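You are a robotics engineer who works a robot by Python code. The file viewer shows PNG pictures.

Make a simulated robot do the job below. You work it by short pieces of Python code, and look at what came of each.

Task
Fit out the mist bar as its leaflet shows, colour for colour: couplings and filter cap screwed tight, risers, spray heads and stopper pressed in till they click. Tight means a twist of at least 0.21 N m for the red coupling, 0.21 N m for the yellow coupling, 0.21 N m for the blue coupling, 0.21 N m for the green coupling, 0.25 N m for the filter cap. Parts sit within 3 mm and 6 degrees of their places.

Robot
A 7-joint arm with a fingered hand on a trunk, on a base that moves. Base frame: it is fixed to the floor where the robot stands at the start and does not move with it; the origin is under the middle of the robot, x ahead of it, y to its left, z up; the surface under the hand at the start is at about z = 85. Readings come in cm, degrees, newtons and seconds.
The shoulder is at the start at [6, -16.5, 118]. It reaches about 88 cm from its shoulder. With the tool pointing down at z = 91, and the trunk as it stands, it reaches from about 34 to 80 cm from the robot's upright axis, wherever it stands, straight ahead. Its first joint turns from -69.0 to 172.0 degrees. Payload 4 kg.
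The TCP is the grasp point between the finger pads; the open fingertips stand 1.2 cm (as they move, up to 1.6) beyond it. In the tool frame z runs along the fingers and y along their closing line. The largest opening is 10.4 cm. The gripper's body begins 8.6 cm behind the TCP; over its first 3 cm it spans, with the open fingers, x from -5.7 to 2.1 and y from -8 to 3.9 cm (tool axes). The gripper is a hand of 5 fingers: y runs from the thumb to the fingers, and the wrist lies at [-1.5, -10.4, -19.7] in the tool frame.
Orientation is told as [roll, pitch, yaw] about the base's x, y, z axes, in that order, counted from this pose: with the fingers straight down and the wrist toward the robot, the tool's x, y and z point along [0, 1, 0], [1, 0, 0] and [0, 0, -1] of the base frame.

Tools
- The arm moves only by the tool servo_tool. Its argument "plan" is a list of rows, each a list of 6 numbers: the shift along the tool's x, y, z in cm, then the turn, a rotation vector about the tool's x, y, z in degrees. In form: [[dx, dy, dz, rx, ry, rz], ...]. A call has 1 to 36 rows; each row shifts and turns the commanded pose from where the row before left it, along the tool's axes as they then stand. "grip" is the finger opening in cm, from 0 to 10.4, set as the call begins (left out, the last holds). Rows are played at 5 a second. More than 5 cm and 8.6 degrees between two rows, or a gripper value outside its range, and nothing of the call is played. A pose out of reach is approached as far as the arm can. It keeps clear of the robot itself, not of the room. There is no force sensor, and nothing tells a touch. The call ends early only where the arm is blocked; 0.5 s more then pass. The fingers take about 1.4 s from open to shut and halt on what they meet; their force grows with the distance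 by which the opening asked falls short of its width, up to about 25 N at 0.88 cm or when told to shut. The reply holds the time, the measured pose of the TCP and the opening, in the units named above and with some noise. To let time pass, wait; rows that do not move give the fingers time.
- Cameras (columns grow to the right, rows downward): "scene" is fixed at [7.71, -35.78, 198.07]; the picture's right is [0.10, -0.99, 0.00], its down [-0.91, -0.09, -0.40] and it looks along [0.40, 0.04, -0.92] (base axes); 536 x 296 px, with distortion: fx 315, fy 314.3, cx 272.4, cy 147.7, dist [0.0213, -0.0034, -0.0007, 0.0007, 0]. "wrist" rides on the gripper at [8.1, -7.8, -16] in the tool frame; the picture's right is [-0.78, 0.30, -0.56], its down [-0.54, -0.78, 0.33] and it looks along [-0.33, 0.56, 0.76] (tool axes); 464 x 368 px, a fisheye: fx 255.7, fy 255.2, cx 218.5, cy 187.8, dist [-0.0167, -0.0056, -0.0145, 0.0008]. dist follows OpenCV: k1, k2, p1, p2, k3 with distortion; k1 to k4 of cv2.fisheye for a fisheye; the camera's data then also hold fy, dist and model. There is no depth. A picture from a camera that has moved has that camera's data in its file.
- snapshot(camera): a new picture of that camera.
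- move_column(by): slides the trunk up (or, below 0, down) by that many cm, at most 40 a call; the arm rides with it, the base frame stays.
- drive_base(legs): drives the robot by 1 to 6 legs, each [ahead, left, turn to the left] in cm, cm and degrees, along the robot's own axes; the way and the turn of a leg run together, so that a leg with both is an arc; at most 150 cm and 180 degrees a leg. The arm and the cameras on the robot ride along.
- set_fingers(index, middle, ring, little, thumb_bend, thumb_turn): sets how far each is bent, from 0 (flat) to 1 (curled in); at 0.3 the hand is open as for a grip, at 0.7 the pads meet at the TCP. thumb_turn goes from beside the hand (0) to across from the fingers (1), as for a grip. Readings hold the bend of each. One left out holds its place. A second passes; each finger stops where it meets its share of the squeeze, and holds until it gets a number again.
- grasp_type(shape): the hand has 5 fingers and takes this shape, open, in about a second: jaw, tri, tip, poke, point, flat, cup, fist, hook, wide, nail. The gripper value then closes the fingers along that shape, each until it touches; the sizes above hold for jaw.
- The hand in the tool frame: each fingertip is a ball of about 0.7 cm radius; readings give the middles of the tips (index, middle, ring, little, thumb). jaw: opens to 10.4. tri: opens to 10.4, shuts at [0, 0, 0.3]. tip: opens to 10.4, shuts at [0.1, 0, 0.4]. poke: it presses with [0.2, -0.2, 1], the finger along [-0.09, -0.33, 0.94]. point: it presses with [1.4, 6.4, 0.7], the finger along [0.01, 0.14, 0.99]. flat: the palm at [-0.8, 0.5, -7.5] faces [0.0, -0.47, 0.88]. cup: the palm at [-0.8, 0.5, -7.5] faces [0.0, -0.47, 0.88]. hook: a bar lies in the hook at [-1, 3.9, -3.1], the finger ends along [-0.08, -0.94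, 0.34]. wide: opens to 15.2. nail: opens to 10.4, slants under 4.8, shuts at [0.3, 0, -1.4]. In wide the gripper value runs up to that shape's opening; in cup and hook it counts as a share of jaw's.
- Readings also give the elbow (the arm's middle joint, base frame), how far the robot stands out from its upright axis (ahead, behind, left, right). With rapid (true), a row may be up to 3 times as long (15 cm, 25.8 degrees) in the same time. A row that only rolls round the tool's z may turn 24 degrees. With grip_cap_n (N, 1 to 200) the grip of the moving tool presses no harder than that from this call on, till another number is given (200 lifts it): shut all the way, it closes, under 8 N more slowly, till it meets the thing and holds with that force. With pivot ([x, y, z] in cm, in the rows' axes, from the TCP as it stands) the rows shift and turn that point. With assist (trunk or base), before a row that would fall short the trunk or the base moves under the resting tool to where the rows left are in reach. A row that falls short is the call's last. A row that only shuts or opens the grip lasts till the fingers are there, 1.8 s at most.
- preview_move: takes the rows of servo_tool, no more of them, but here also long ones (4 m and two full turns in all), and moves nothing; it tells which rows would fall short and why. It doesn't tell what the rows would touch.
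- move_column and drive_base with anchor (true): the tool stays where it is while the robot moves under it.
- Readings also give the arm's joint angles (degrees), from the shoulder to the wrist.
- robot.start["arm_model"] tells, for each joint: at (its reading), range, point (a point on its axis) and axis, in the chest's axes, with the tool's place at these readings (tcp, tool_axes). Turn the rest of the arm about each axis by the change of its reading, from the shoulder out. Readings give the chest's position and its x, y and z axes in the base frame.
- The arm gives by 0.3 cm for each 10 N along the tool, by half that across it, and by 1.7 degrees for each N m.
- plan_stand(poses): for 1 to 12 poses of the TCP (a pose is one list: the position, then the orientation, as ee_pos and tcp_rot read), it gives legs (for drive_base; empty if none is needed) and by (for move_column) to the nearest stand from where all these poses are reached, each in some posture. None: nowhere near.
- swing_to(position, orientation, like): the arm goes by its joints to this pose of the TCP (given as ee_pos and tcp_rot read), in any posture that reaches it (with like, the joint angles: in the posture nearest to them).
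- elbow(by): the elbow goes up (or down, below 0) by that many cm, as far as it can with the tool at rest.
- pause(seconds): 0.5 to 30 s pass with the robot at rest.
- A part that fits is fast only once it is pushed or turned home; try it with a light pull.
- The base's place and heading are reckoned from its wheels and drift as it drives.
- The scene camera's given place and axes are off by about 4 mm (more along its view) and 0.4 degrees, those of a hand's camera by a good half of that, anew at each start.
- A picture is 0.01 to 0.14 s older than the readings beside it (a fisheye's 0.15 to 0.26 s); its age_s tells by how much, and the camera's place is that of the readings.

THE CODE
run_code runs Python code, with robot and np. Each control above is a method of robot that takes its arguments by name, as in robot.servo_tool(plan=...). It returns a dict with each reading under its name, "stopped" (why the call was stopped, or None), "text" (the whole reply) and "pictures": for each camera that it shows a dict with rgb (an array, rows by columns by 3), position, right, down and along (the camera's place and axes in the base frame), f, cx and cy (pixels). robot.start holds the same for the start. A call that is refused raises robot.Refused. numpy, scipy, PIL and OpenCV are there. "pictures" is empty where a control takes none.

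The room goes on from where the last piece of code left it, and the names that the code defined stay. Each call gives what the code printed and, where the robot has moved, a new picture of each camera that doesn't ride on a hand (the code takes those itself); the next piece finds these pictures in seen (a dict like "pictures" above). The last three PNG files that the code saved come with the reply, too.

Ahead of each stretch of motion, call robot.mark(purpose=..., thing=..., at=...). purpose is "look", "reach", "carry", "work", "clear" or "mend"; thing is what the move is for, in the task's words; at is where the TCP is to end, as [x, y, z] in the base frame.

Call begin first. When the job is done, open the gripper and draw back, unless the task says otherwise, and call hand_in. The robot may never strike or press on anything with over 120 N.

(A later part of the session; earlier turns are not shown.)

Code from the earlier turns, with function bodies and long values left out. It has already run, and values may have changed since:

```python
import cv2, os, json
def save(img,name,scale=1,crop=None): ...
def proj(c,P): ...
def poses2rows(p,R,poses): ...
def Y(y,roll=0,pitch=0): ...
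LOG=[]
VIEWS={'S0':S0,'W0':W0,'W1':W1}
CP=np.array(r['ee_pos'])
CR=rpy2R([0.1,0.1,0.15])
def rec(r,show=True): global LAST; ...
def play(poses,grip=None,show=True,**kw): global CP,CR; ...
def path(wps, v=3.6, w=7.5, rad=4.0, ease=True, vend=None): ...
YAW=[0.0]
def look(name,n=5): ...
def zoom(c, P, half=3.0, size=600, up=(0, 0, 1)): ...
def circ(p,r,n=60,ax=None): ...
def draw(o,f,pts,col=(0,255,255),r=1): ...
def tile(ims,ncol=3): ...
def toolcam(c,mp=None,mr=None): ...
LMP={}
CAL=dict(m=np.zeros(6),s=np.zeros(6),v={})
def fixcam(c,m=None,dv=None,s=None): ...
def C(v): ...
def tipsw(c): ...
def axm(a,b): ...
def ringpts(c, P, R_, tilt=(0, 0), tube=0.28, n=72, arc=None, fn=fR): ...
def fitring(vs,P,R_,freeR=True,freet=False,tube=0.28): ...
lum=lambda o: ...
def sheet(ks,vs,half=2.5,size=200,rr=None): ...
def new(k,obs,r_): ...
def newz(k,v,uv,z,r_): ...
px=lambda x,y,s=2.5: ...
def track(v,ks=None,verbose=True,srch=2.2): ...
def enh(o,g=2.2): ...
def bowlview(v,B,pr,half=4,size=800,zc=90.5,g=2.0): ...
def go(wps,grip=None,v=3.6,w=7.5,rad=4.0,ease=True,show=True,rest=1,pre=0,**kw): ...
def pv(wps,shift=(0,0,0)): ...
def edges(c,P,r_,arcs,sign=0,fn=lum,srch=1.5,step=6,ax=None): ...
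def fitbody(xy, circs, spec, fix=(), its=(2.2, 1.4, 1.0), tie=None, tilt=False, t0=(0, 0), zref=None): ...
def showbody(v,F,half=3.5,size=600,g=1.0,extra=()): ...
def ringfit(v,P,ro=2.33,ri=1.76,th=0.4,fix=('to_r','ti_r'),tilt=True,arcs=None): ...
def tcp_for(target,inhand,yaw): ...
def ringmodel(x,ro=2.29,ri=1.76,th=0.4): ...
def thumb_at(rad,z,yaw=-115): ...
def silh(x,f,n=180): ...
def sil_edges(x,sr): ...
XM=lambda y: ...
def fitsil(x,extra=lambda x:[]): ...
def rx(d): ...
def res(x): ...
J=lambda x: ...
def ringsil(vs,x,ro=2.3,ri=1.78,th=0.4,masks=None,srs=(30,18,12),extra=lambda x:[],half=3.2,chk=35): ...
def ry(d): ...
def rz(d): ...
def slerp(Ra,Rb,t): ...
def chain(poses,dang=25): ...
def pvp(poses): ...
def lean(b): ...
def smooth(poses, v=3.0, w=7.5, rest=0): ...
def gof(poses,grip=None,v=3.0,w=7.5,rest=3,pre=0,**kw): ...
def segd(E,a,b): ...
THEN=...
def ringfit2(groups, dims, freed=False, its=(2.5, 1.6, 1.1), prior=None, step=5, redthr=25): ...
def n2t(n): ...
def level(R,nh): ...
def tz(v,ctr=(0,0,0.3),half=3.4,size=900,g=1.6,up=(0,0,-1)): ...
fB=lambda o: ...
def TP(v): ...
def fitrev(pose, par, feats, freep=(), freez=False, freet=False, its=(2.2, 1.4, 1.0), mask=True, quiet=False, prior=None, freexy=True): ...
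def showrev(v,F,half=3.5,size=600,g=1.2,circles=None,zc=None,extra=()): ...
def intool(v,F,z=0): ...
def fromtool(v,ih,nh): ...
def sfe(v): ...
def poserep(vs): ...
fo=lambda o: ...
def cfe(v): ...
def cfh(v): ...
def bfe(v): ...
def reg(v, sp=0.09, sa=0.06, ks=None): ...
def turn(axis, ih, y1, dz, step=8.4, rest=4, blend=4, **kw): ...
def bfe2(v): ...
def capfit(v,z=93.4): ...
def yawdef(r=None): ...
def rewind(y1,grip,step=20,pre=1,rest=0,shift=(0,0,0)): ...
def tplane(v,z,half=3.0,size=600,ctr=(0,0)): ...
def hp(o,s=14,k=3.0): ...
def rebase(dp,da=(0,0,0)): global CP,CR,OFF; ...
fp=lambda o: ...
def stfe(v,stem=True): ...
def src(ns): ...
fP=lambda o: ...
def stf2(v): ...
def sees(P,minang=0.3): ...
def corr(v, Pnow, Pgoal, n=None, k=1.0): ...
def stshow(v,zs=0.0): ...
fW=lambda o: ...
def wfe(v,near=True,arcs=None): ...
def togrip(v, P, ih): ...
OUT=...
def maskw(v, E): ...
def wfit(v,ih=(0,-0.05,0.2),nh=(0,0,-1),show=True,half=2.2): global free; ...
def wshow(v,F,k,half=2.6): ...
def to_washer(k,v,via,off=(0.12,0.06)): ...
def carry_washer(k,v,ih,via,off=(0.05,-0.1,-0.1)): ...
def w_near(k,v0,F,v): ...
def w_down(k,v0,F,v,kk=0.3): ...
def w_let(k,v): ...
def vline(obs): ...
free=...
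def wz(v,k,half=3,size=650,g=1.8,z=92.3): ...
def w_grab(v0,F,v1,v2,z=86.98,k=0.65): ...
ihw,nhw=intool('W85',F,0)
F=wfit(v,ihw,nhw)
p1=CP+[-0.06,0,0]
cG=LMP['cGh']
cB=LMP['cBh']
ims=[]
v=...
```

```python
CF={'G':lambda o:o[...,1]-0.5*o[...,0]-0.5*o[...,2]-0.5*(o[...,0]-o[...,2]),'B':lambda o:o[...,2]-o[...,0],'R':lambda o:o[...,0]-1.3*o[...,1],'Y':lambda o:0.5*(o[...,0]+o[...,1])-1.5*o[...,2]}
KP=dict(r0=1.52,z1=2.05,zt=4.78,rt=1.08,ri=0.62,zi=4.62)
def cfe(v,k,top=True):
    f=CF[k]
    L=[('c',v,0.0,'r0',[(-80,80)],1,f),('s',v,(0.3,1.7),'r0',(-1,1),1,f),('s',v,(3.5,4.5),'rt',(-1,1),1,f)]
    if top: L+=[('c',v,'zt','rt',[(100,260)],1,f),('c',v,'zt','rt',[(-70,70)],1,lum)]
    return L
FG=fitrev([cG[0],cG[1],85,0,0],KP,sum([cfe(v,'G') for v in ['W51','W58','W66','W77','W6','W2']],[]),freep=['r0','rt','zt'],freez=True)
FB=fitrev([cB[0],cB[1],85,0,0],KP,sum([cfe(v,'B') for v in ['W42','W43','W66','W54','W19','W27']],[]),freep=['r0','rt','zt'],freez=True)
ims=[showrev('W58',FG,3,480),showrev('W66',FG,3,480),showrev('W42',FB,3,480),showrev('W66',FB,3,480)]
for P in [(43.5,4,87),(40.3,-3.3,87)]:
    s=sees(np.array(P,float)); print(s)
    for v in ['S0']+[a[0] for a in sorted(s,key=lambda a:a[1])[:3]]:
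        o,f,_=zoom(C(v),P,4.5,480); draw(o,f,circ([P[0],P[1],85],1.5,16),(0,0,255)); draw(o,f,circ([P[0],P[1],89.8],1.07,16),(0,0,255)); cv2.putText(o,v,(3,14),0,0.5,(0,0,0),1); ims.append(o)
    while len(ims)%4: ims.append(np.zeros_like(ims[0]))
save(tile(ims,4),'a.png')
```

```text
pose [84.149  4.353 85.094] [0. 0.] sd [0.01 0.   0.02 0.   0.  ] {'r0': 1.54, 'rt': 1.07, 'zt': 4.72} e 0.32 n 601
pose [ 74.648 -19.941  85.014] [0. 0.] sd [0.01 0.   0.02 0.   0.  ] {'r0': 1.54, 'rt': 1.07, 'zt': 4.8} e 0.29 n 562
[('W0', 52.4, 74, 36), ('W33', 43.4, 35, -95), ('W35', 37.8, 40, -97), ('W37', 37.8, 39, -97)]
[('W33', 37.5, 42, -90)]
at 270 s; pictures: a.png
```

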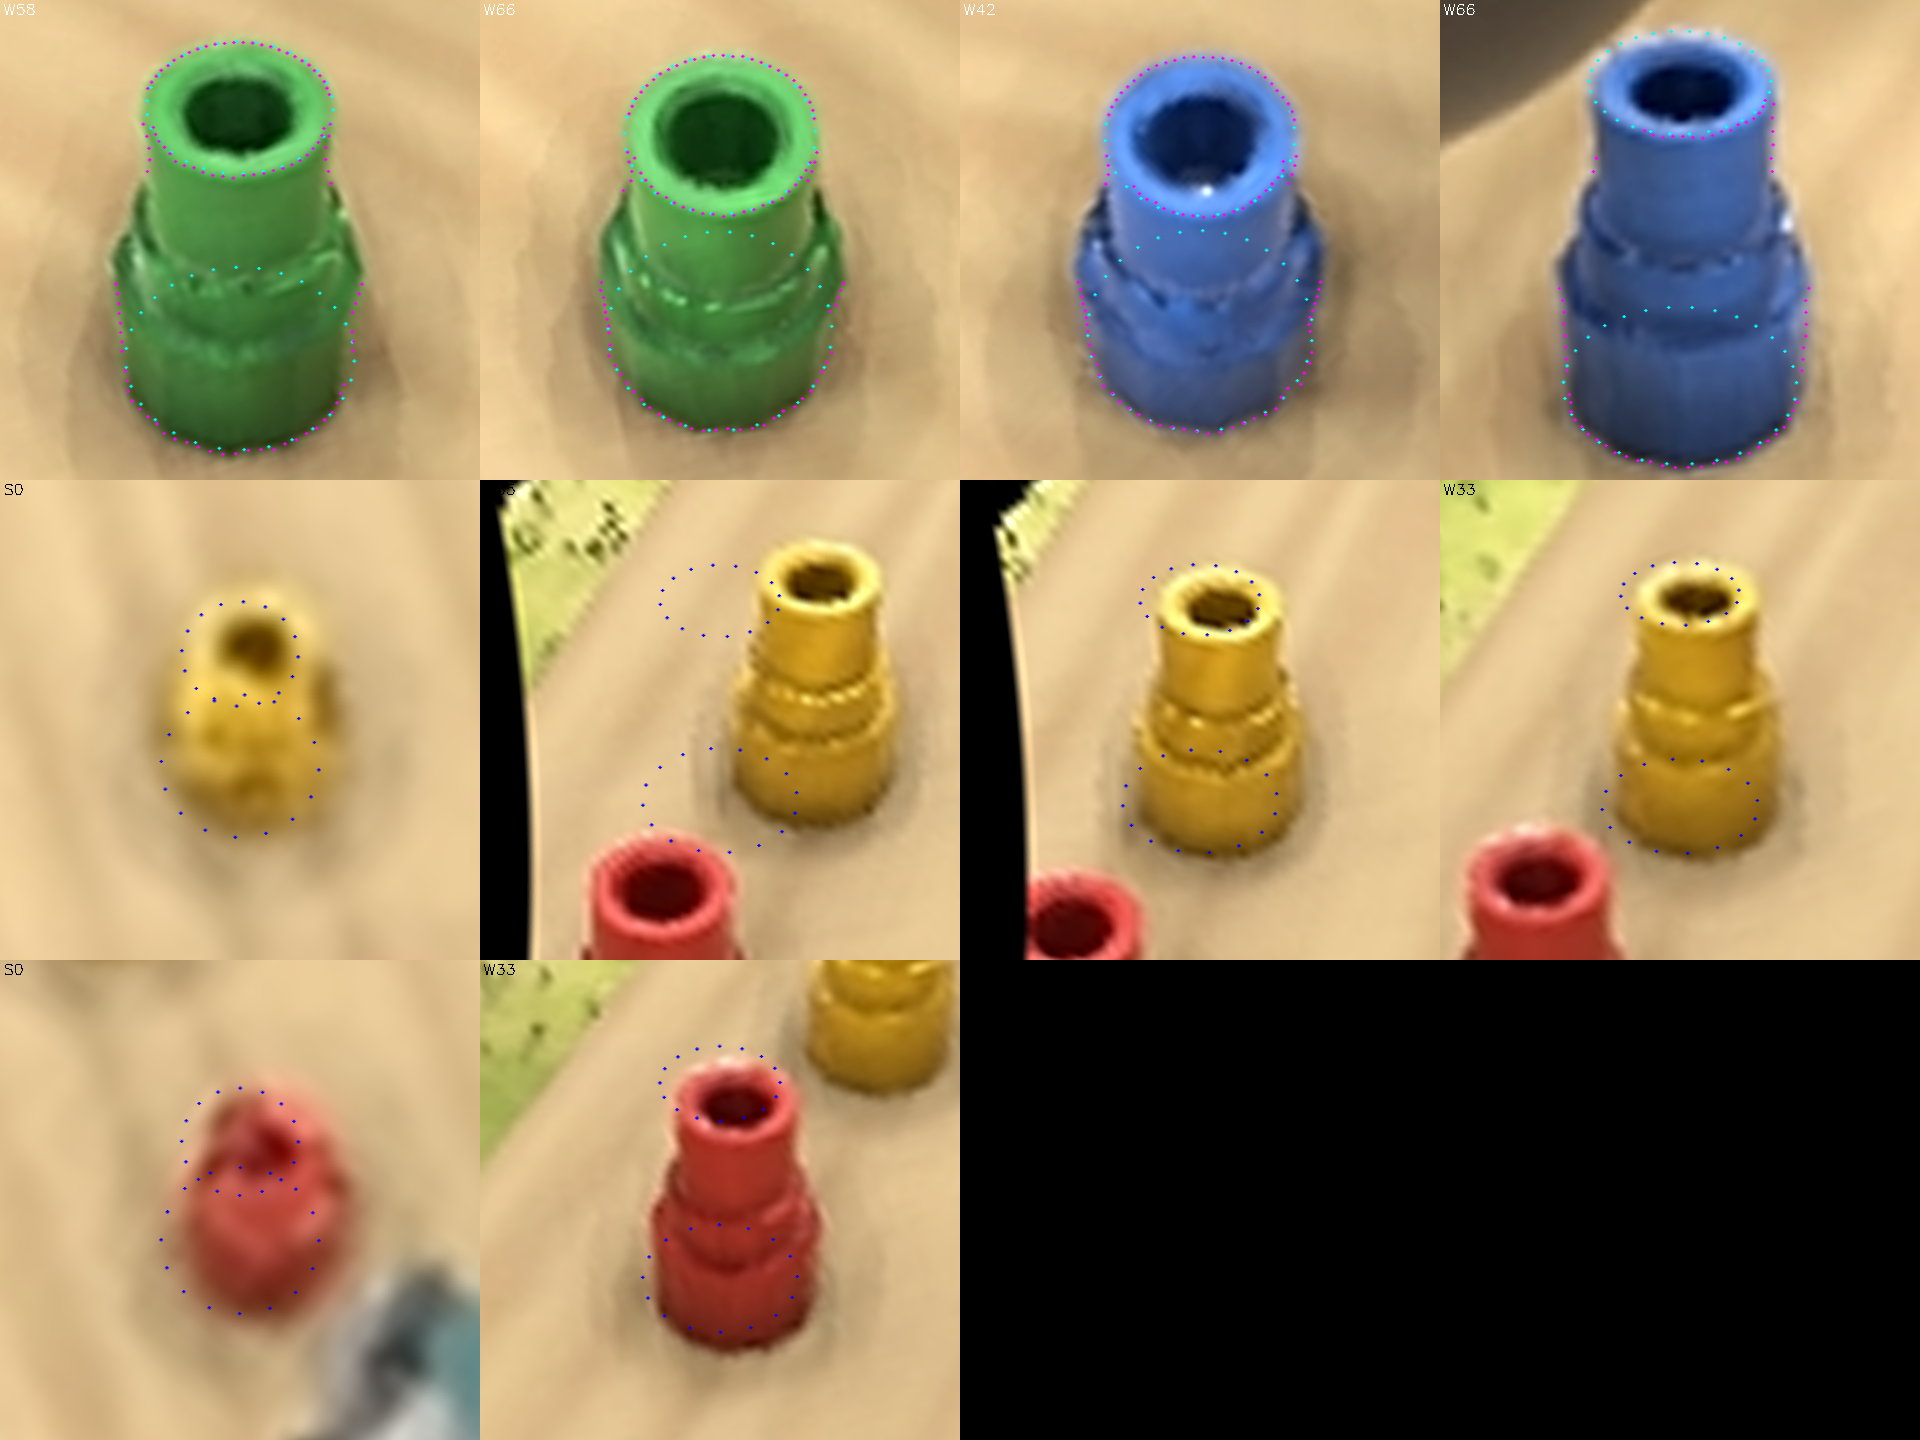

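```python
KP=dict(r0=1.54,z1=2.05,zt=4.8,rt=1.07,ri=0.62,zi=4.62)
FY=fitrev([43.85,3.9,85,0,0],KP,sum([cfe(v,'Y') for v in ['W33','W37']],[]))
FR=fitrev([40.6,-3.8,85,0,0],KP,sum([cfe(v,'R') for v in ['W33']],[]))
CPL={'R':FR['pose'][:2].copy(),'Y':FY['pose'][:2].copy(),'B':FB['pose'][:2].copy(),'G':FG['pose'][:2].copy()+[0.05,0]}
def pvy(wps):
    # waypoints (p,yaw) with unwrapped yaw
    ps=[]; p0,y0=CP.copy(),YAW[0]
    for p,y in wps:
        n=max(1,int(np.ceil(abs(y-y0)/24))); ps+=[(p0+(np.array(p,float)-p0)*i/n,y0+(y-y0)*i/n) for i in range(1,n+1)]; p0,y0=np.array(p,float),y
    t=robot.preview_move(plan=poses2rows(CP,CR,[(p,Y(y)) for p,y in ps]))['text'].split('\nfingertips')[0]
    if t.startswith('every'): return 'ok'
    import re; m=re.search(r'row (\d+)',t); i=int(m.group(1))-1
    return 'fail at %s yaw %.0f: %s'%(np.round(ps[i][0],1),ps[i][1],re.search(r'\(row \d+: ([^;(]*)',t).group(1))
for k in 'RYBG':
    P=np.r_[OUT[k],95.3]
    print(k,'up',pvy([(P,-50),(P,60)]),'| down',pvy([(P,-50),(P,-400)]))
for k in 'RYBG':
    for y in (20,0,-20,-45,-60,-75,-90,-110,-130):
        P=np.r_[CPL[k],89.3]; print(k,y,pvy([((48,-30,102),(y-45)/2),(P+[0,0,6],y),(P,y)]))
```

```text
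pose [43.822  3.786 85.   ] [0. 0.] sd [0.01 0.02 0.   0.   0.  ] {} e 0.28 n 183
pose [40.591 -3.824 85.   ] [0. 0.] sd [0.01 0.02 0.   0.   0.  ] {} e 0.30 n 105
R up ok | down ok
Y up ok | down ok
B up ok | down ok
G up ok | down ok
R 20 fail at [ 44.3 -16.9  98.6] yaw 4: joint 4 at its end 
R 0 fail at [40.6 -3.8 95.3] yaw 0: joint 4 at its end 
R -20 fail at [40.6 -3.8 95.3] yaw -20: joint 4 at its end 
R -45 fail at [40.6 -3.8 95.3] yaw -45: joint 4 at its end 
R -60 ok
R -75 ok
R -90 ok
R -110 ok
R -130 ok
Y 20 fail at [ 45.9 -13.1  98.6] yaw 4: joint 4 at its end 
Y 0 fail at [43.8  3.8 95.3] yaw 0: joint 4 at its end 
Y -20 fail at [43.8  3.8 95.3] yaw -20: joint 4 at its end 
Y -45 ok
Y -60 ok
Y -75 ok
Y -90 ok
Y -110 ok
Y -130 ok
B 20 fail at [ 74.6 -19.9  89.3] yaw 20: joint 7 at its end 
B 0 ok
B -20 ok
B -45 ok
B -60 ok
B -75 ok
B -90 ok
B -110 ok
B -130 fail at [ 74.6 -19.9  95.3] yaw -130: the arm is stretched
G 20 ok
G 0 ok
G -20 ok
G -45 fail at [84.2  4.4 95.3] yaw -45: the arm is stretched
G -60 fail at [84.2  4.4 95.3] yaw -60: the arm is stretched
G -75 fail at [84.2  4.4 95.3] yaw -75: the arm is stretched
G -90 fail at [84.2  4.4 95.3] yaw -90: the arm is stretched
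G -110 fail at [84.2  4.4 95.3] yaw -110: joint 4 at its end 
G -130 fail at [84.2  4.4 95.3] yaw -130: joint 4 at its end
at 270 s; pictures: scene
```

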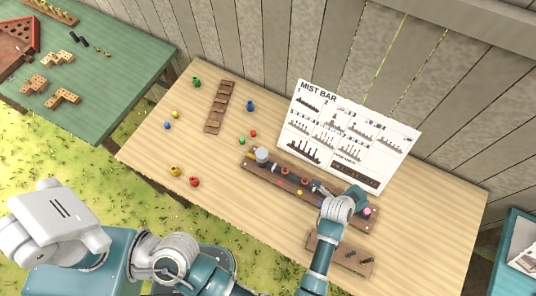

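```python
print(LAST["joints allow a turn about the tool's z of"],LAST['joint angles'],LAST['elbow'])
print(robot.start['arm_model'])
P=np.r_[OUT['G'],95.3]
ps=[(P,Y(-50))]+[(P,Y(y)) for y in np.arange(-42,60,8)]
print(robot.preview_move(plan=poses2rows(CP,CR,ps))['text'])
ps=[(P,Y(-50))]+[(P,Y(y)) for y in np.arange(-62,-420,-12)]
print(robot.preview_move(plan=poses2rows(CP,CR,ps))['text'])
for L in LOG:
    r_=L['r']
    if 100<r_['t']<146: print(round(r_['t'],1),r_['tcp_rot'],r_['joint angles'],r_['elbow'],r_["joints allow a turn about the tool's z of"],np.round(np.array(r_['ee_pos'])-L['CP'],2),r_['width'])
```

```text
[330.0, -20.0] [122.5, 122.2, -115.2, 104.5, -126.7, 63.8, -146.5] [-1.34, -41.3, 108.02]
{'at': [111.57, 15.11, -81.03, 75.07, -105.73, 90.65, -121.33], 'range': [[-66.0, 170.0], [-23.0, 147.0], [-147.0, 147.0], [2.0, 144.0], [-164.0, 164.0], [-115.0, 115.0], [-172.0, 172.0]], 'point': [[5.63, -9.34, 0.02], [5.63, -16.34, 0.03], [14.77, -19.0, 3.68], [36.48, -23.28, 12.68], [42.28, -15.52, 16.56], [51.12, 3.07, 23.59], [54.46, 3.07, 19.22]], 'axis': [[0.0, -1.0, 0.0014], [0.3705, -0.0013, -0.9288], [0.8967, -0.2602, 0.3581], [-0.4037, -0.1492, 0.9026], [0.4064, 0.8547, 0.3231], [-0.6795, 0.5191, -0.5184], [0.6062, -0.0008, -0.7953]], 'slides': [False, False, False, False, False, False, False], 'tcp': [61.68, 4.55, 3.92], 'tool_axes': [[-0.0003, 1.0, -0.0012], [1.0, 0.0003, 0.0055], [0.0055, -0.0012, -1.0]]}
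every row is in reach
fingertips at the last pose, as now bent (base frame): [[38.3, -56.6, 94.9], [39.6, -57.5, 94.9], [39.3, -60.8, 101.0], [40.2, -61.6, 101.6], [36.2, -60.8, 95.0]]
every row is in reach
fingertips at the last pose, as now bent (base frame): [[39.7, -60.0, 94.9], [38.4, -61.1, 94.9], [35.3, -60.0, 101.0], [34.3, -60.7, 101.6], [36.1, -57.0, 95.0]]
103.6 [-0.1, 0.1, 15.0] [116.1, 93.9, -118.8, 122.6, -103.8, 53.1, -162.0] [12.08, -45.03, 116.46] [340.0, 0.0] [-0.06  0.16 -0.08] 6.34
105.1 [-0.1, 0.2, 15.0] [116.1, 93.9, -118.8, 122.6, -103.8, 53.1, -161.9] [12.08, -45.03, 116.46] [340.0, 0.0] [-0.02  0.17 -0.08] 4.22
108.5 [0.1, -0.1, -99.9] [109.2, 60.8, -117.3, 114.9, -103.9, 109.7, -29.5] [29.84, -40.13, 122.41] [230.0, -120.0] [-0.02  0.08 -0.07] 3.79
111.9 [0.7, -0.4, 145.2] [104.5, 61.7, -115.0, 83.2, -52.0, 101.8, 54.5] [29.16, -40.51, 121.31] [110.0, -230.0] [-0.04  0.24 -0.06] 3.8
115.2 [0.5, 0.1, 32.1] [108.8, 92.9, -111.9, 116.5, -85.8, 51.2, 169.8] [12.83, -45.48, 117.09] [0.0, -340.0] [-0.07  0.47 -0.09] 3.8
119.8 [0.0, 0.1, 15.2] [113.1, 94.2, -116.7, 122.9, -104.3, 52.3, -161.9] [11.83, -45.45, 116.78] [340.0, 0.0] [ 0.18  0.19 -0.12] 6.47
121.7 [0.1, 0.2, 15.1] [113.0, 94.2, -116.7, 122.9, -104.3, 52.3, -161.9] [11.83, -45.45, 116.78] [340.0, 0.0] [ 0.16  0.14 -0.14] 3.99
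125.1 [0.2, -0.1, -99.7] [105.4, 61.5, -113.8, 115.1, -105.7, 110.4, -29.6] [29.88, -40.55, 122.29] [230.0, -120.0] [ 0.1   0.33 -0.24] 3.96
128.3 [0.2, -0.2, 145.2] [105.6, 61.6, -116.7, 83.3, -51.5, 100.6, 53.8] [29.51, -40.45, 121.6] [110.0, -230.0] [ 0.06  0.09 -0.21] 3.95
131.7 [0.5, -0.2, 31.8] [108.9, 92.8, -113.0, 116.4, -86.2, 50.1, 169.8] [12.78, -45.86, 116.93] [0.0, -340.0] [-0.02  0.28 -0.3 ] 3.95
Traceback (most recent call last):
  File "code148", line 10, in <module>
    if 100<r_['t']<146: print(round(r_['t'],1),r_['tcp_rot'],r_['joint angles'],r_['elbow'],r_["joints allow a turn about the tool's z of"],np.round(np.array(r_['ee_pos'])-L['CP'],2),r_['width'])
                                                                                            ~~^^^^^^^^^^^^^^^^^^^^^^^^^^^^^^^^^^^^^^^^^^^^^
KeyError: "joints allow a turn about the tool's z of"
at 270 s; pictures: scene
```

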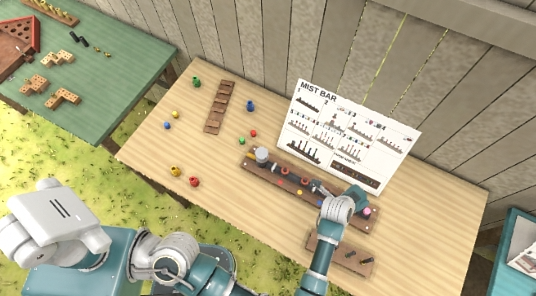

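```python
def to_cpl(k,v,yaw,via,off=(0.05,-0.05,0),grip=4.0,**kw):
    w=CPL[k]; robot.mark(purpose='reach',thing=CN[k]+' coupling',at=[float(w[0]),float(w[1]),89.2]); s=CP.copy()
    d=np.array(via[-1][0][:2])-w; d/=np.linalg.norm(d)
    r=go([((s[0],s[1],via[0]),YAW[0])]+via[1:]+[((w[0]+1.5*d[0],w[1]+1.5*d[1],97.0),yaw),((w[0]-off[0],w[1]-off[1],91.8),yaw)],grip=grip,rest=4,v=4.2,rad=3.5,**kw)
    c=look(v); track(v,srch=3); reg(v); poserep([v])
    F=fitrev(np.r_[w,85,0,0],KP,cfe(v,k),its=(4,2.5,1.5,1)); print(intool(v,F,3.85),r['fingertips'],r['joint angles'])
    save(np.hstack([showrev(v,F,4.0,736,1.4),cv2.resize(c['rgb'],None,fx=2,fy=2,interpolation=cv2.INTER_CUBIC)]),'a.png'); return F
CN={'R':'red','Y':'yellow','B':'blue','G':'green'}
F=to_cpl('R','W88',-72,[99.0,((40,-30,101),-58)])
```

```text
Traceback (most recent call last):
  File "code149", line 9, in <module>
    F=to_cpl('R','W88',-72,[99.0,((40,-30,101),-58)])
  File "code149", line 4, in to_cpl
    r=go([((s[0],s[1],via[0]),YAW[0])]+via[1:]+[((w[0]+1.5*d[0],w[1]+1.5*d[1],97.0),yaw),((w[0]-off[0],w[1]-off[1],91.8),yaw)],grip=grip,rest=4,v=4.2,rad=3.5,**kw)
  File "code27", line 5, in go
    if not pv['text'].startswith('every row is in reach'): raise RuntimeError(pv['text'])
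                                                           ^^^^^^^^^^^^^^^^^^^^^^^^^^^^^^
RuntimeError: would fall short: row 9, 10, 11, 12, 13, 14, 15, 16 (row 9: joint 4 at its end (1 is at the shoulder); short by 1.7 cm and 1.0 degrees; another posture of the arm reaches the last pose; with assist the robot looks for a place from which the rows are in reach)
fingertips at the last pose, as now bent (base frame): [[41.9, -5.8, 91.4], [40.4, -6.3, 91.4], [37.9, -4.1, 97.4], [36.7, -4.4, 98.0], [39.7, -1.7, 91.4]]
at 270 s; pictures: scene
```

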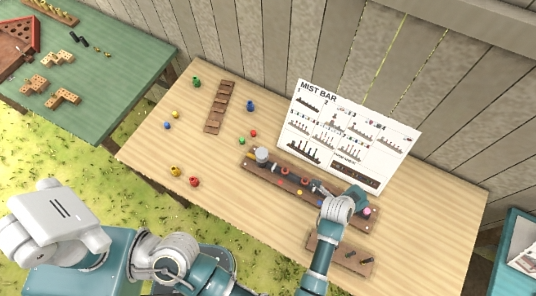

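```python
def tryp(wps,**kw):
    ps,y=path(wps,kw.get('v',4.2),7.5,kw.get('rad',3.5),True); return robot.preview_move(plan=poses2rows(CP,CR,ps))['text'].split('\nfingertips')[0][:110],len(ps)
w=CPL['R']; s=CP.copy()
for vx,vy,y1 in [(44,-70,-80),(46,-68,-78),(48,-65,-75),(42,-80,-90)]:
    print(vx,vy,y1,tryp([((s[0],s[1],99),YAW[0]),((vx,-28,100.5),vy),((w[0]+0.5,w[1]-1.4,97),y1),((w[0],w[1],91.8),y1)]))
```

```text
44 -70 -80 ('every row is in reach', 17)
46 -68 -78 ('every row is in reach', 17)
48 -65 -75 ('every row is in reach', 18)
42 -80 -90 ('every row is in reach', 17)
at 270 s; pictures: scene
```

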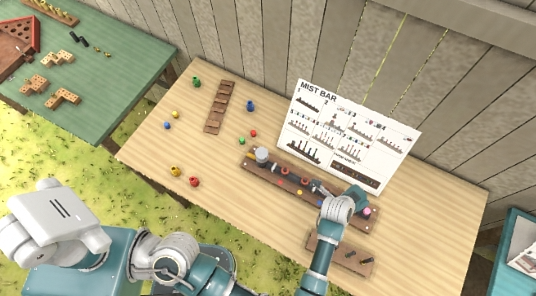

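```python
F=to_cpl('R','W88',-78,[99.0,((45.5,-28,100.8),-68)])
```

```text
t 274.6 pos [40.4, -3.98, 91.77] rot [0.1, 0.0, -77.6] w 3.80 stopped None | meas-cmd [-0.14 -0.21 -0.03] [ 0.02 -0.1   0.4 ]
W88 sc1(1.0) sc2(0.8) hG(1.1) hR(0.9) dR(0.5)
W88 true-cmd [-0.09 -0.19 -0.04] [0.04 0.05 0.45] | read-cmd [-0.14 -0.21 -0.03]
pose [40.495 -3.78  85.   ] [0. 0.] sd [0.01 0.01 0.   0.   0.  ] {} e 0.24 n 88
(array([ 0.08762982, -0.16296719,  2.90994693]), array([-6.45528551e-04, -7.71898780e-04, -9.99999494e-01])) [[0.82, 2.69, 0.37], [-0.82, 2.62, 0.35], [-2.47, -0.68, -5.57], [-3.59, -0.79, -6.19], [-0.09, -2.77, 0.29]] [107.9, 19.8, -119.4, 131.7, -88.7, 98.7, 5.3]
at 275 s; pictures: scene, a.png
```

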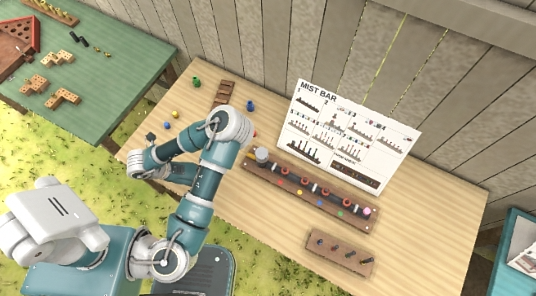

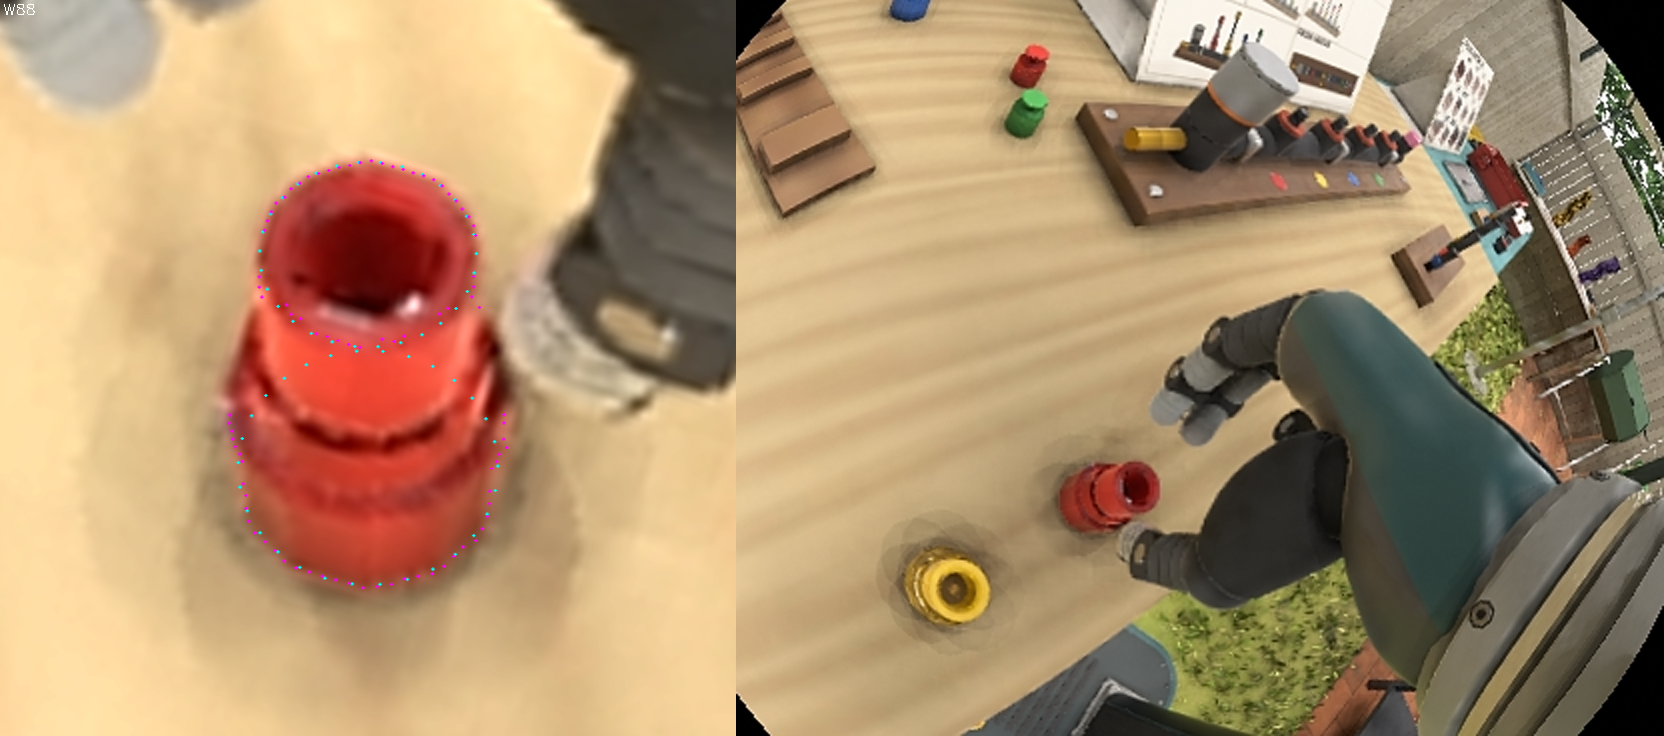

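```python
CPL['Y']=fitrev(np.r_[CPL['Y'],85,0,0],KP,[('c','W88','zt','rt',[(-180,174)],1,lum)],its=(3,2,1.2))['pose'][:2]
def c_grab(k,v0,F,v1,v2,cap=10):
    p1=togrip(v0,F['pose'][:3]+[0,0,3.85],(0.0,0.03,0.36)); p1[:2]=CP[:2]+(p1[:2]-CP[:2])*0.85
    r=gof([(p1+[0,0,1.2],CR),(p1,CR)],v=1.1,rest=2)
    c=look(v1,3); track(v1,srch=3); reg(v1); F=fitrev(F['pose'],KP,cfe(v1,k),its=(3,2,1.2)); ih=intool(v1,F,3.85)[0]; print(ih)
    ims=[showrev(v1,F,3.6,700,1.4)]
    if np.abs(ih[:2]).max()<0.25 and abs(ih[2]-0.36)<0.3:
        r=play([(CP+CR@np.array([ih[0]*0.7,ih[1]*0.7,0]),CR)]*5,grip=0,grip_cap_n=cap)
        c=look(v2,3); track(v2,srch=3); reg(v2); F=fitrev(F['pose'],KP,cfe(v2,k),freet=True,its=(3,2,1.2)); print(intool(v2,F,0),intool(v2,F,3.85)[0], r['fingertips']); ims.append(showrev(v2,F,3.6,700,1.4))
    save(tile(ims,2),'a.png'); return F
F=c_grab('R','W88',F,'W89','W90')
```

```text
pose [43.702  3.935 85.   ] [0. 0.] sd [0.01 0.01 0.   0.   0.  ] {} e 0.21 n 56
t 275.9 pos [40.66, -3.72, 89.19] rot [0.1, 0.0, -77.6] w 3.80 stopped None | meas-cmd [ 0.08 -0.12 -0.06] [ 0.02 -0.1   0.4 ]
W89 sc2(1.5) hG(0.9) hR(1.0) dR(1.1)
pose [40.558 -3.754 85.   ] [0. 0.] sd [0.01 0.01 0.   0.   0.  ] {} e 0.43 n 86
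[-2.84185611e-04  1.52197426e-02  3.20688955e-01]
t 278.1 pos [40.65, -3.71, 89.2] rot [0.1, 0.0, -77.6] w 1.53 stopped None | meas-cmd [ 0.07 -0.1  -0.05] [ 0.02 -0.1   0.4 ]
W90 hG(1.2) hR(0.5) dR(1.0)
pose [40.484 -3.767 85.   ] [1.8 0.7] sd [0.02 0.02 0.   0.36 0.32] {} e 0.30 n 59
(array([-0.02296882,  0.05411545,  4.14470571]), array([ 0.00581623,  0.03452731, -0.99938683])) [-0.00057635  0.18704558  0.29706641] [[0.85, 1.34, 0.41], [-0.92, 1.34, 0.39], [-2.55, -0.58, -6.42], [-3.58, -0.73, -6.89], [-0.05, -1.55, 0.34]]
at 278 s; pictures: scene, a.png
```

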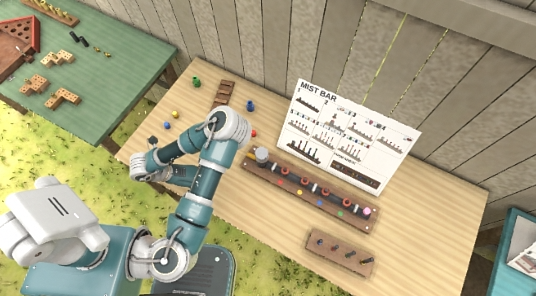

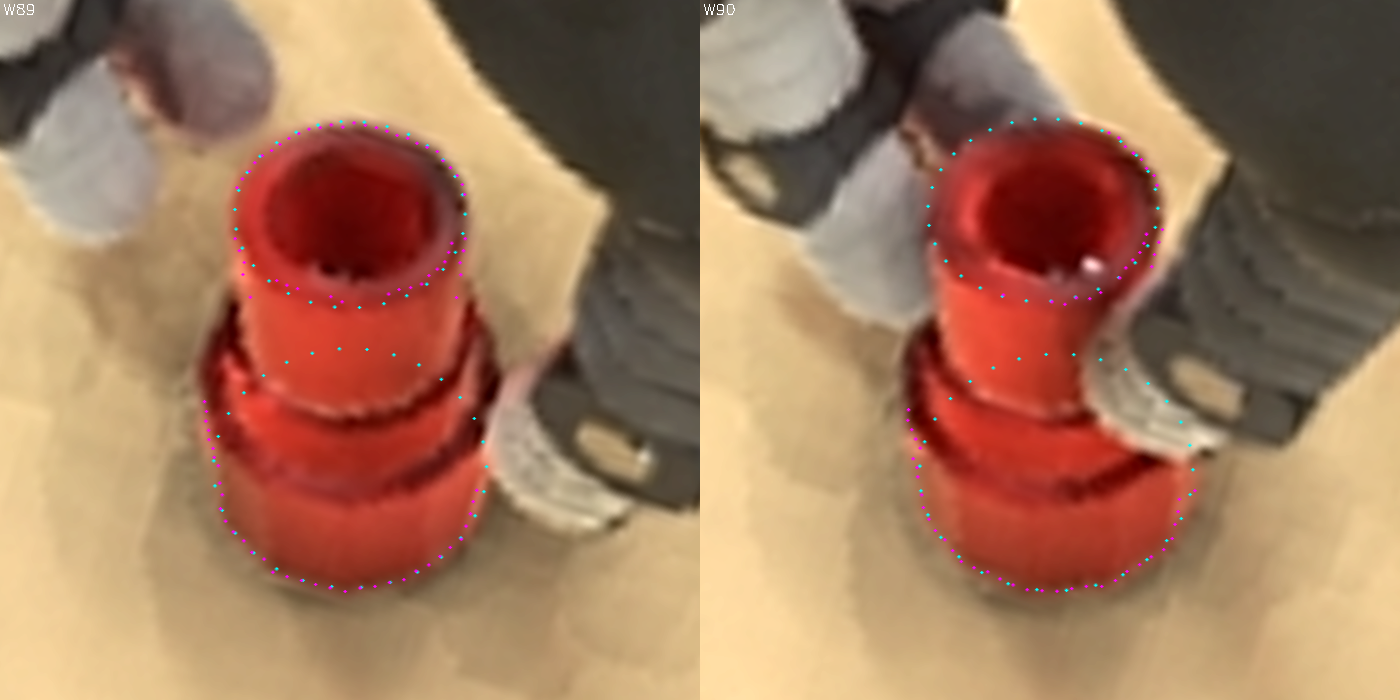

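```python
rebase((0,0,0),(0,0,0.3)); YAW[0]+=0.3
def carry_cpl(k,v,ih,nh,via,yaw,off=(0.1,-0.15,-0.1),zb=93.3,zup=96.5,zpre=101.3,**kw):
    o_=OUT[k]; robot.mark(purpose='carry',thing=CN[k]+' coupling',at=[float(o_[0]),float(o_[1]),95.5]); s=CP.copy()
    e=np.r_[o_,zb]-Y(yaw)@np.array(ih)-np.array(off); d=np.array(via[-1][0][:2])-o_; d/=np.linalg.norm(d)
    wps=[((s[0],s[1],zup),YAW[0])]+via+[((e[0]+d[0]*0.8,e[1]+d[1]*0.8,zpre),yaw+0.12*(via[-1][1]-yaw)),(e,yaw)]
    r=go(wps,rest=4,v=3.8,rad=3.0,**kw)
    c=look(v); track(v,srch=3); reg(v); poserep([v]); print(r['fingertips'],r['joint angles'],r.get("joints allow a turn about the tool's z of"))
    return c_meas(k,v,ih,nh)
def c_meas(k,v,ih,nh):
    F=fitrev(fromtool(v,ih,nh),KP,cfe(v,k)[:4],freet=True,its=(3,2,1.2)); print(intool(v,F,0),intool(v,F,3.85)[0],'off',np.round(F['pose'][:2]-OUT[k],2))
    a=showrev(v,F,4.0,800,1.7,zc=1.2,extra=[(np.r_[OUT[k],90.6],1.42),(np.r_[OUT[k],92.58],0.5)])
    o,f,_=zoom(C(v),F['pose'][:3]+[0,0,1.2],4.0,800); save(np.hstack([a,enh(o,1.9)]),'a.png'); return F
ihc,nhc=intool('W90',F,0)
F=carry_cpl('R','W91',ihc,nhc,[((46.5,-22,102),-62)],0,zpre=102)
```

```text
t 282.4 pos [46.43, -36.57, 97.53] rot [0.0, -0.2, -0.2] w 1.56 stopped None | meas-cmd [-0.28 -0.18 -0.01] [-0.  -0.2 -0.2]
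W91 sc1(1.0) sc2(0.4) hG(0.6) hR(0.8) cBh(0.2) dR(0.7) dY(0.9)
W91 true-cmd [-0.15 -0.18 -0.04] [ 0.09 -0.22 -0.19] | read-cmd [-0.28 -0.18 -0.01]
[[0.78, 1.29, 0.44], [-0.92, 1.34, 0.39], [-2.48, -0.5, -6.64], [-3.61, -0.59, -6.97], [-0.11, -1.48, 0.3]] [130.8, 110.2, -122.0, 122.5, -107.8, 67.0, -163.4] [340.0, 0.0]
pose [ 46.605 -36.59   93.363] [0.1 1.7] sd [0.02 0.02 0.   0.48 0.68] {} e 0.30 n 47
(array([-0.02595731,  0.03336818,  4.14461986]), array([-2.93371578e-04,  3.32595232e-02, -9.99446706e-01])) [-0.02708679  0.16141735  0.29675004] off [-0.26 -0.03]
at 282 s; pictures: scene, a.png
```

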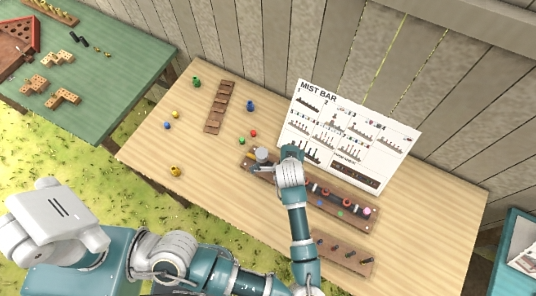

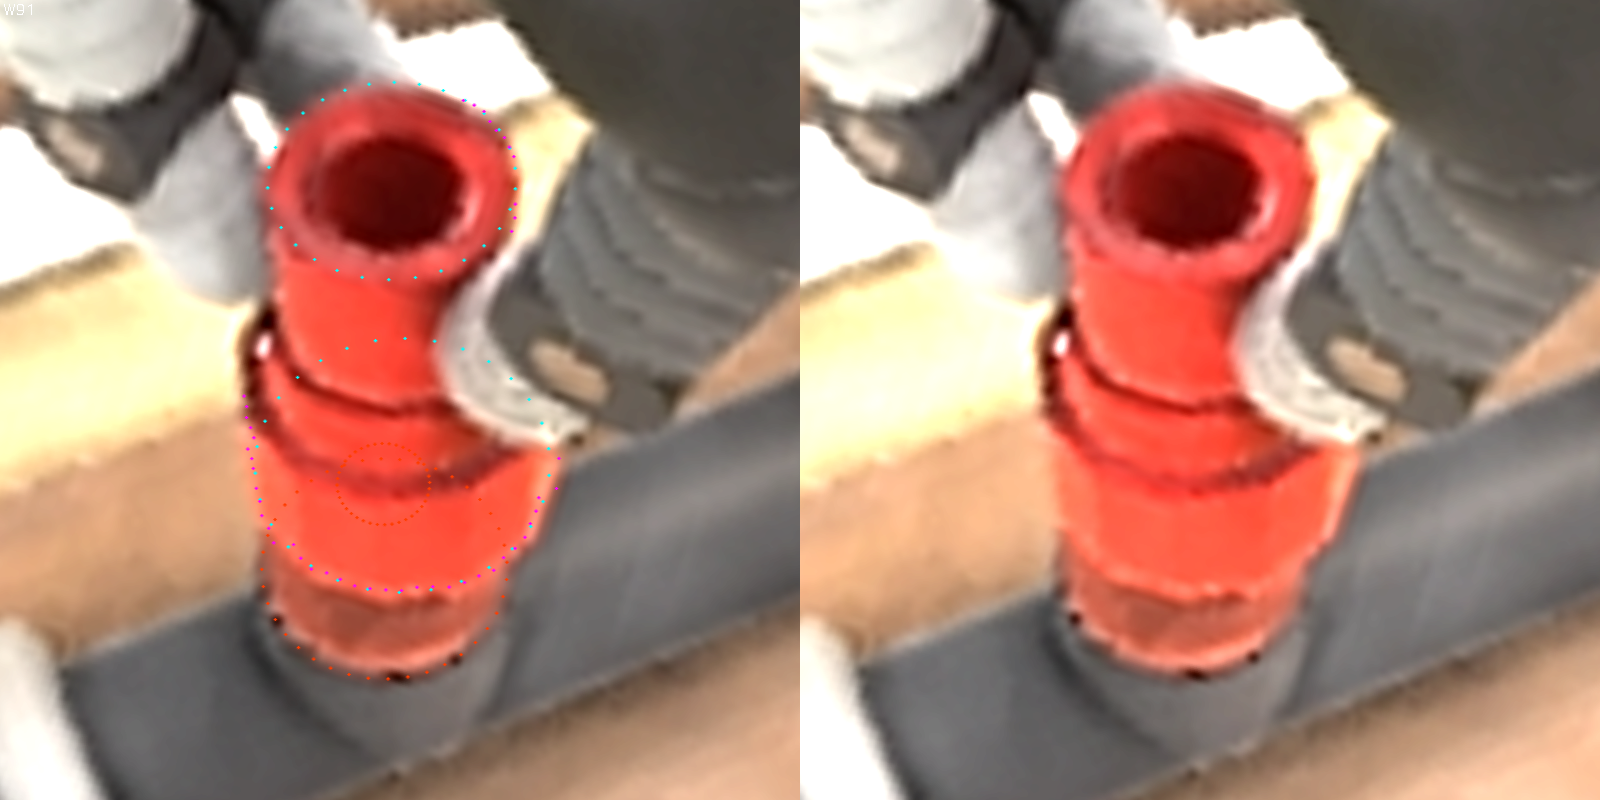

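```python
def c_near(k,v0,F,v,z=92.8,kk=0.8,g=0.85):
    ih,nh=intool(v0,F,0); P=F['pose'][:3]; goal=np.r_[P[:2]+(OUT[k]-P[:2])*g,z]
    p1,R1=corr(v0,P,goal,axm(*F['pose'][3:5])[:,2],kk)
    r=play([(p1+[0,0,(CP[2]-p1[2])*0.5],R1)]+[(p1,R1)]*4)
    c=look(v); track(v,srch=3); reg(v); poserep([v]); return c_meas(k,v,ih,nh)
F=c_near('R','W91',F,'W92')
```

```text
t 283.5 pos [46.56, -36.5, 97.12] rot [-0.1, -1.5, -0.2] w 1.56 stopped None | meas-cmd [-0.27 -0.14  0.14] [-0.01 -0.15 -0.2 ]
W92 sc2(0.7) hG(0.7) hR(0.5) cBh(0.2) dR(0.6) dY(0.7)
W92 true-cmd [-0.11 -0.23  0.02] [-0.03 -0.2  -0.14] | read-cmd [-0.27 -0.14  0.14]
pose [ 46.904 -36.64   92.858] [ 0.3 -1.2] sd [0.02 0.02 0.   0.45 0.67] {} e 0.25 n 45
(array([-0.03881786,  0.07862527,  4.14586477]), array([-0.00732545,  0.00579971, -0.99995635])) [-0.06702085  0.10095415  0.29603282] off [ 0.04 -0.08]
at 284 s; pictures: scene, a.png
```

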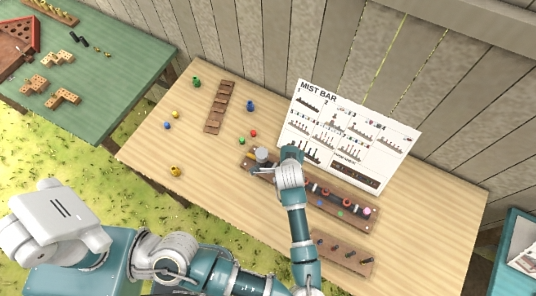

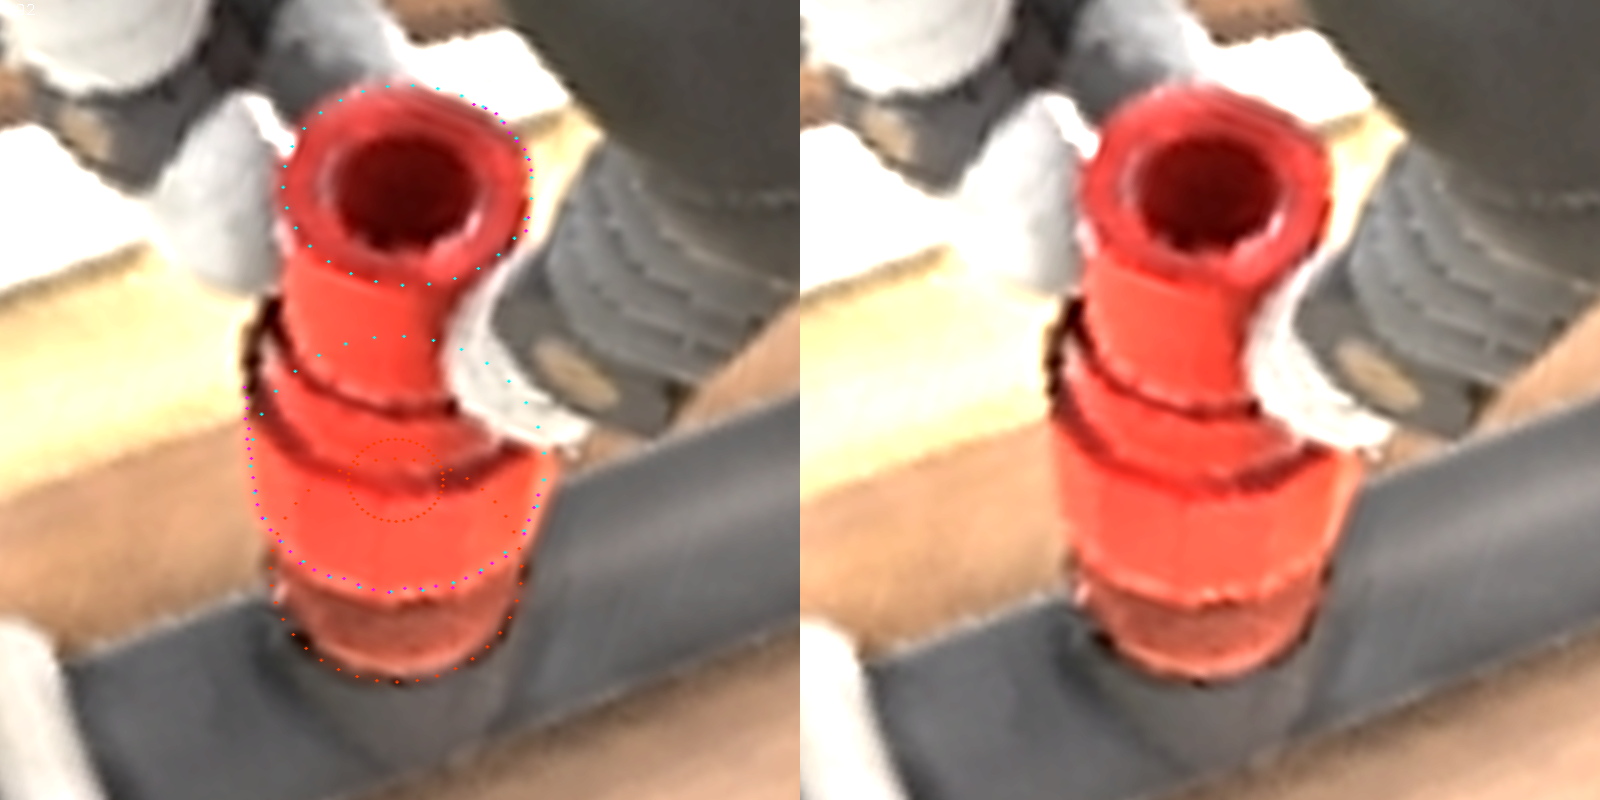

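```python
ihc,nhc=intool('W92',F,0)
p1=CP+[0,0.03,0]; R1=ry(0.4)@CR
r=play([(p1+[0,0,-d],R1) for d in (0.15,0.4,0.7,1.0,1.0,1.0,1.0)])
v='W93'; c=look(v); track(v,srch=3); reg(v); poserep([v]); F=c_meas('R',v,ihc,nhc)
```

```text
t 285.0 pos [46.58, -36.59, 95.89] rot [-0.1, -1.0, -0.3] w 1.56 stopped None | meas-cmd [-0.25 -0.26 -0.09] [-0.01 -0.05 -0.3 ]
W93 sc2(0.8) hG(0.3) hR(0.5) cBh(0.4) dR(0.5) dY(0.7)
W93 true-cmd [-0.06 -0.23 -0.18] [ 0.    0.07 -0.13] | read-cmd [-0.25 -0.26 -0.09]
pose [ 46.735 -36.469  91.657] [1.9 1.9] sd [0.02 0.02 0.   0.5  0.69] {} e 0.22 n 45
(array([ 0.09739869, -0.09409933,  4.1430121 ]), array([-0.03542499,  0.048361  , -0.99820152])) [-0.03898751  0.09209053  0.29993623] off [-0.12  0.1 ]
at 285 s; pictures: scene, a.png
```

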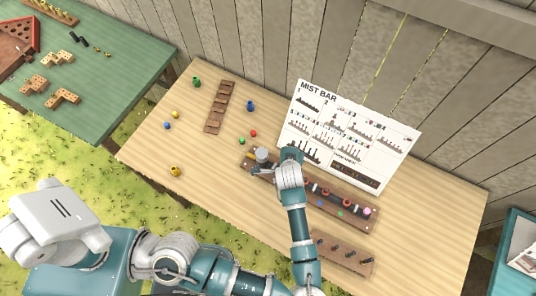

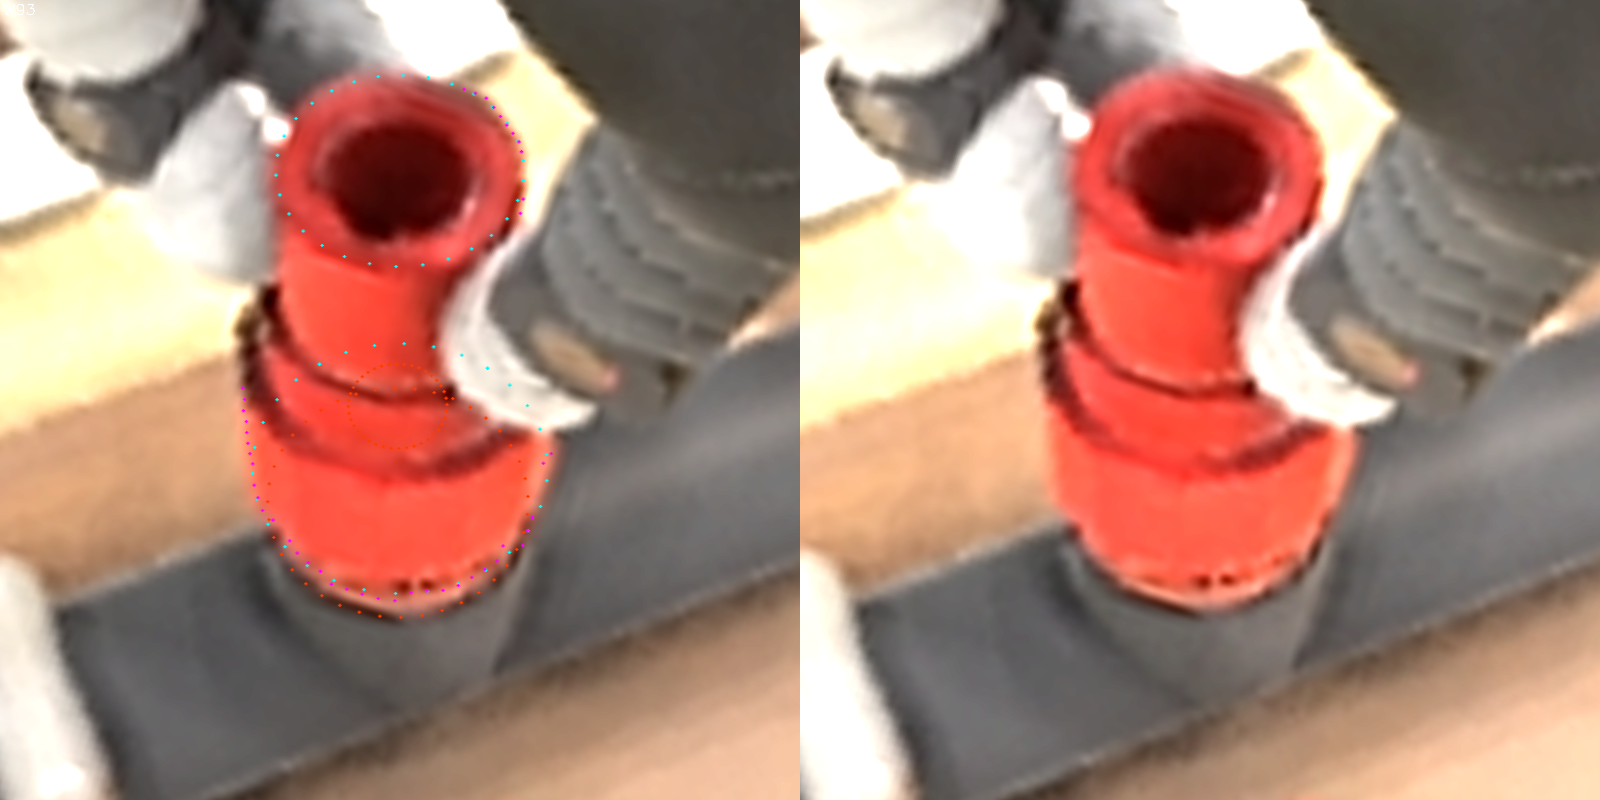

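```python
def ctop(v,k):
    f=CF[k]; return [('c',v,'zt','rt',[(110,250)],1,f),('c',v,'zi','ri',[(-180,174)],-1,lum),('s',v,(0.6,1.7),'r0',(-1,1),1,f),('s',v,(3.4,4.4),'rt',(-1,1),1,f)]
def nomask(fn,*a,**kw):
    global free
    f0=free
    def fr(v,E,grow=0):
        c=VIEWS[v]; tc=fixcam(toolcam(c)); tp_=c['tips']; U=proj(tc,tp_); sc=255/np.linalg.norm(tp_-tc['position'],axis=1)
        return (segd(E,U[4],np.array([238,288.]))>0.95*sc[4])&np.array([cv2.pointPolygonTest(THEN,(float(e[0]),float(e[1])),True)<-0.5 for e in E],bool)
    free=fr
    try: return fn(*a,**kw)
    finally: free=f0
Fc=nomask(fitrev,[*CPL['R'],85,0,0],KP,ctop('W88','R')+[('c','W88',0.0,'r0',[(-80,80)],1,CF['R'])],freep=['ri','zi'],its=(4,2,1.2))
Fc=nomask(fitrev,[*CPL['B'],85,0,0],KP,ctop('W42','B')+ctop('W43','B')+[('c','W42',0.0,'r0',[(-80,80)],1,CF['B'])],freep=['ri','zi'],its=(3,2,1.2))
p1=CP+[0.02,0.03,0]
r=play([(p1+[0,0,-d],CR) for d in (0.25,0.5,0.5,0.5,0.5)])
v='W94'; c=look(v); track(v,srch=3); reg(v); poserep([v])
def c_z(k,v,z0):
    F=nomask(fitrev,[*OUT[k],z0,0,0],KP,ctop(v,k),freez=True,freexy=False,its=(3,2,1.2),quiet=True); print(v,'bottom z %.2f'%F['pose'][2],'in tool',np.round(intool(v,F,0)[0],2),'e %.2f'%F['e']); return F
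F1=c_z('R','W93',91.66); F2=c_z('R','W94',91.3)
save(np.hstack([showrev(v,F_,3.6,800,1.6,zc=2,extra=[(np.r_[OUT['R'],90.6],1.42)]) for v,F_ in[('W93',F1),('W94',F2)]]),'a.png')
```

```text
pose [40.509 -3.774 85.   ] [0. 0.] sd [0.01 0.01 0.   0.   0.  ] {'ri': 0.63, 'zi': 4.68} e 0.21 n 117
pose [ 74.668 -19.951  85.   ] [0. 0.] sd [0.01 0.01 0.   0.   0.  ] {'ri': 0.64, 'zi': 4.68} e 0.38 n 223
t 286.1 pos [46.74, -36.48, 95.84] rot [-0.3, -1.2, -0.2] w 1.60 stopped None | meas-cmd [-0.11 -0.18  0.36] [-0.21 -0.25 -0.2 ]
W94 sc2(0.5) hG(0.1) hR(0.3) cBh(0.3) dR(0.2) dY(0.5)
W94 true-cmd [-0.03 -0.22  0.23] [-0.09 -0.31 -0.05] | read-cmd [-0.11 -0.18  0.36]
W93 bottom z 91.73 in tool [0.   0.03 4.07] e 0.31
W94 bottom z 91.75 in tool [-0.03 -0.05  3.96] e 0.31
at 286 s; pictures: scene, a.png
```

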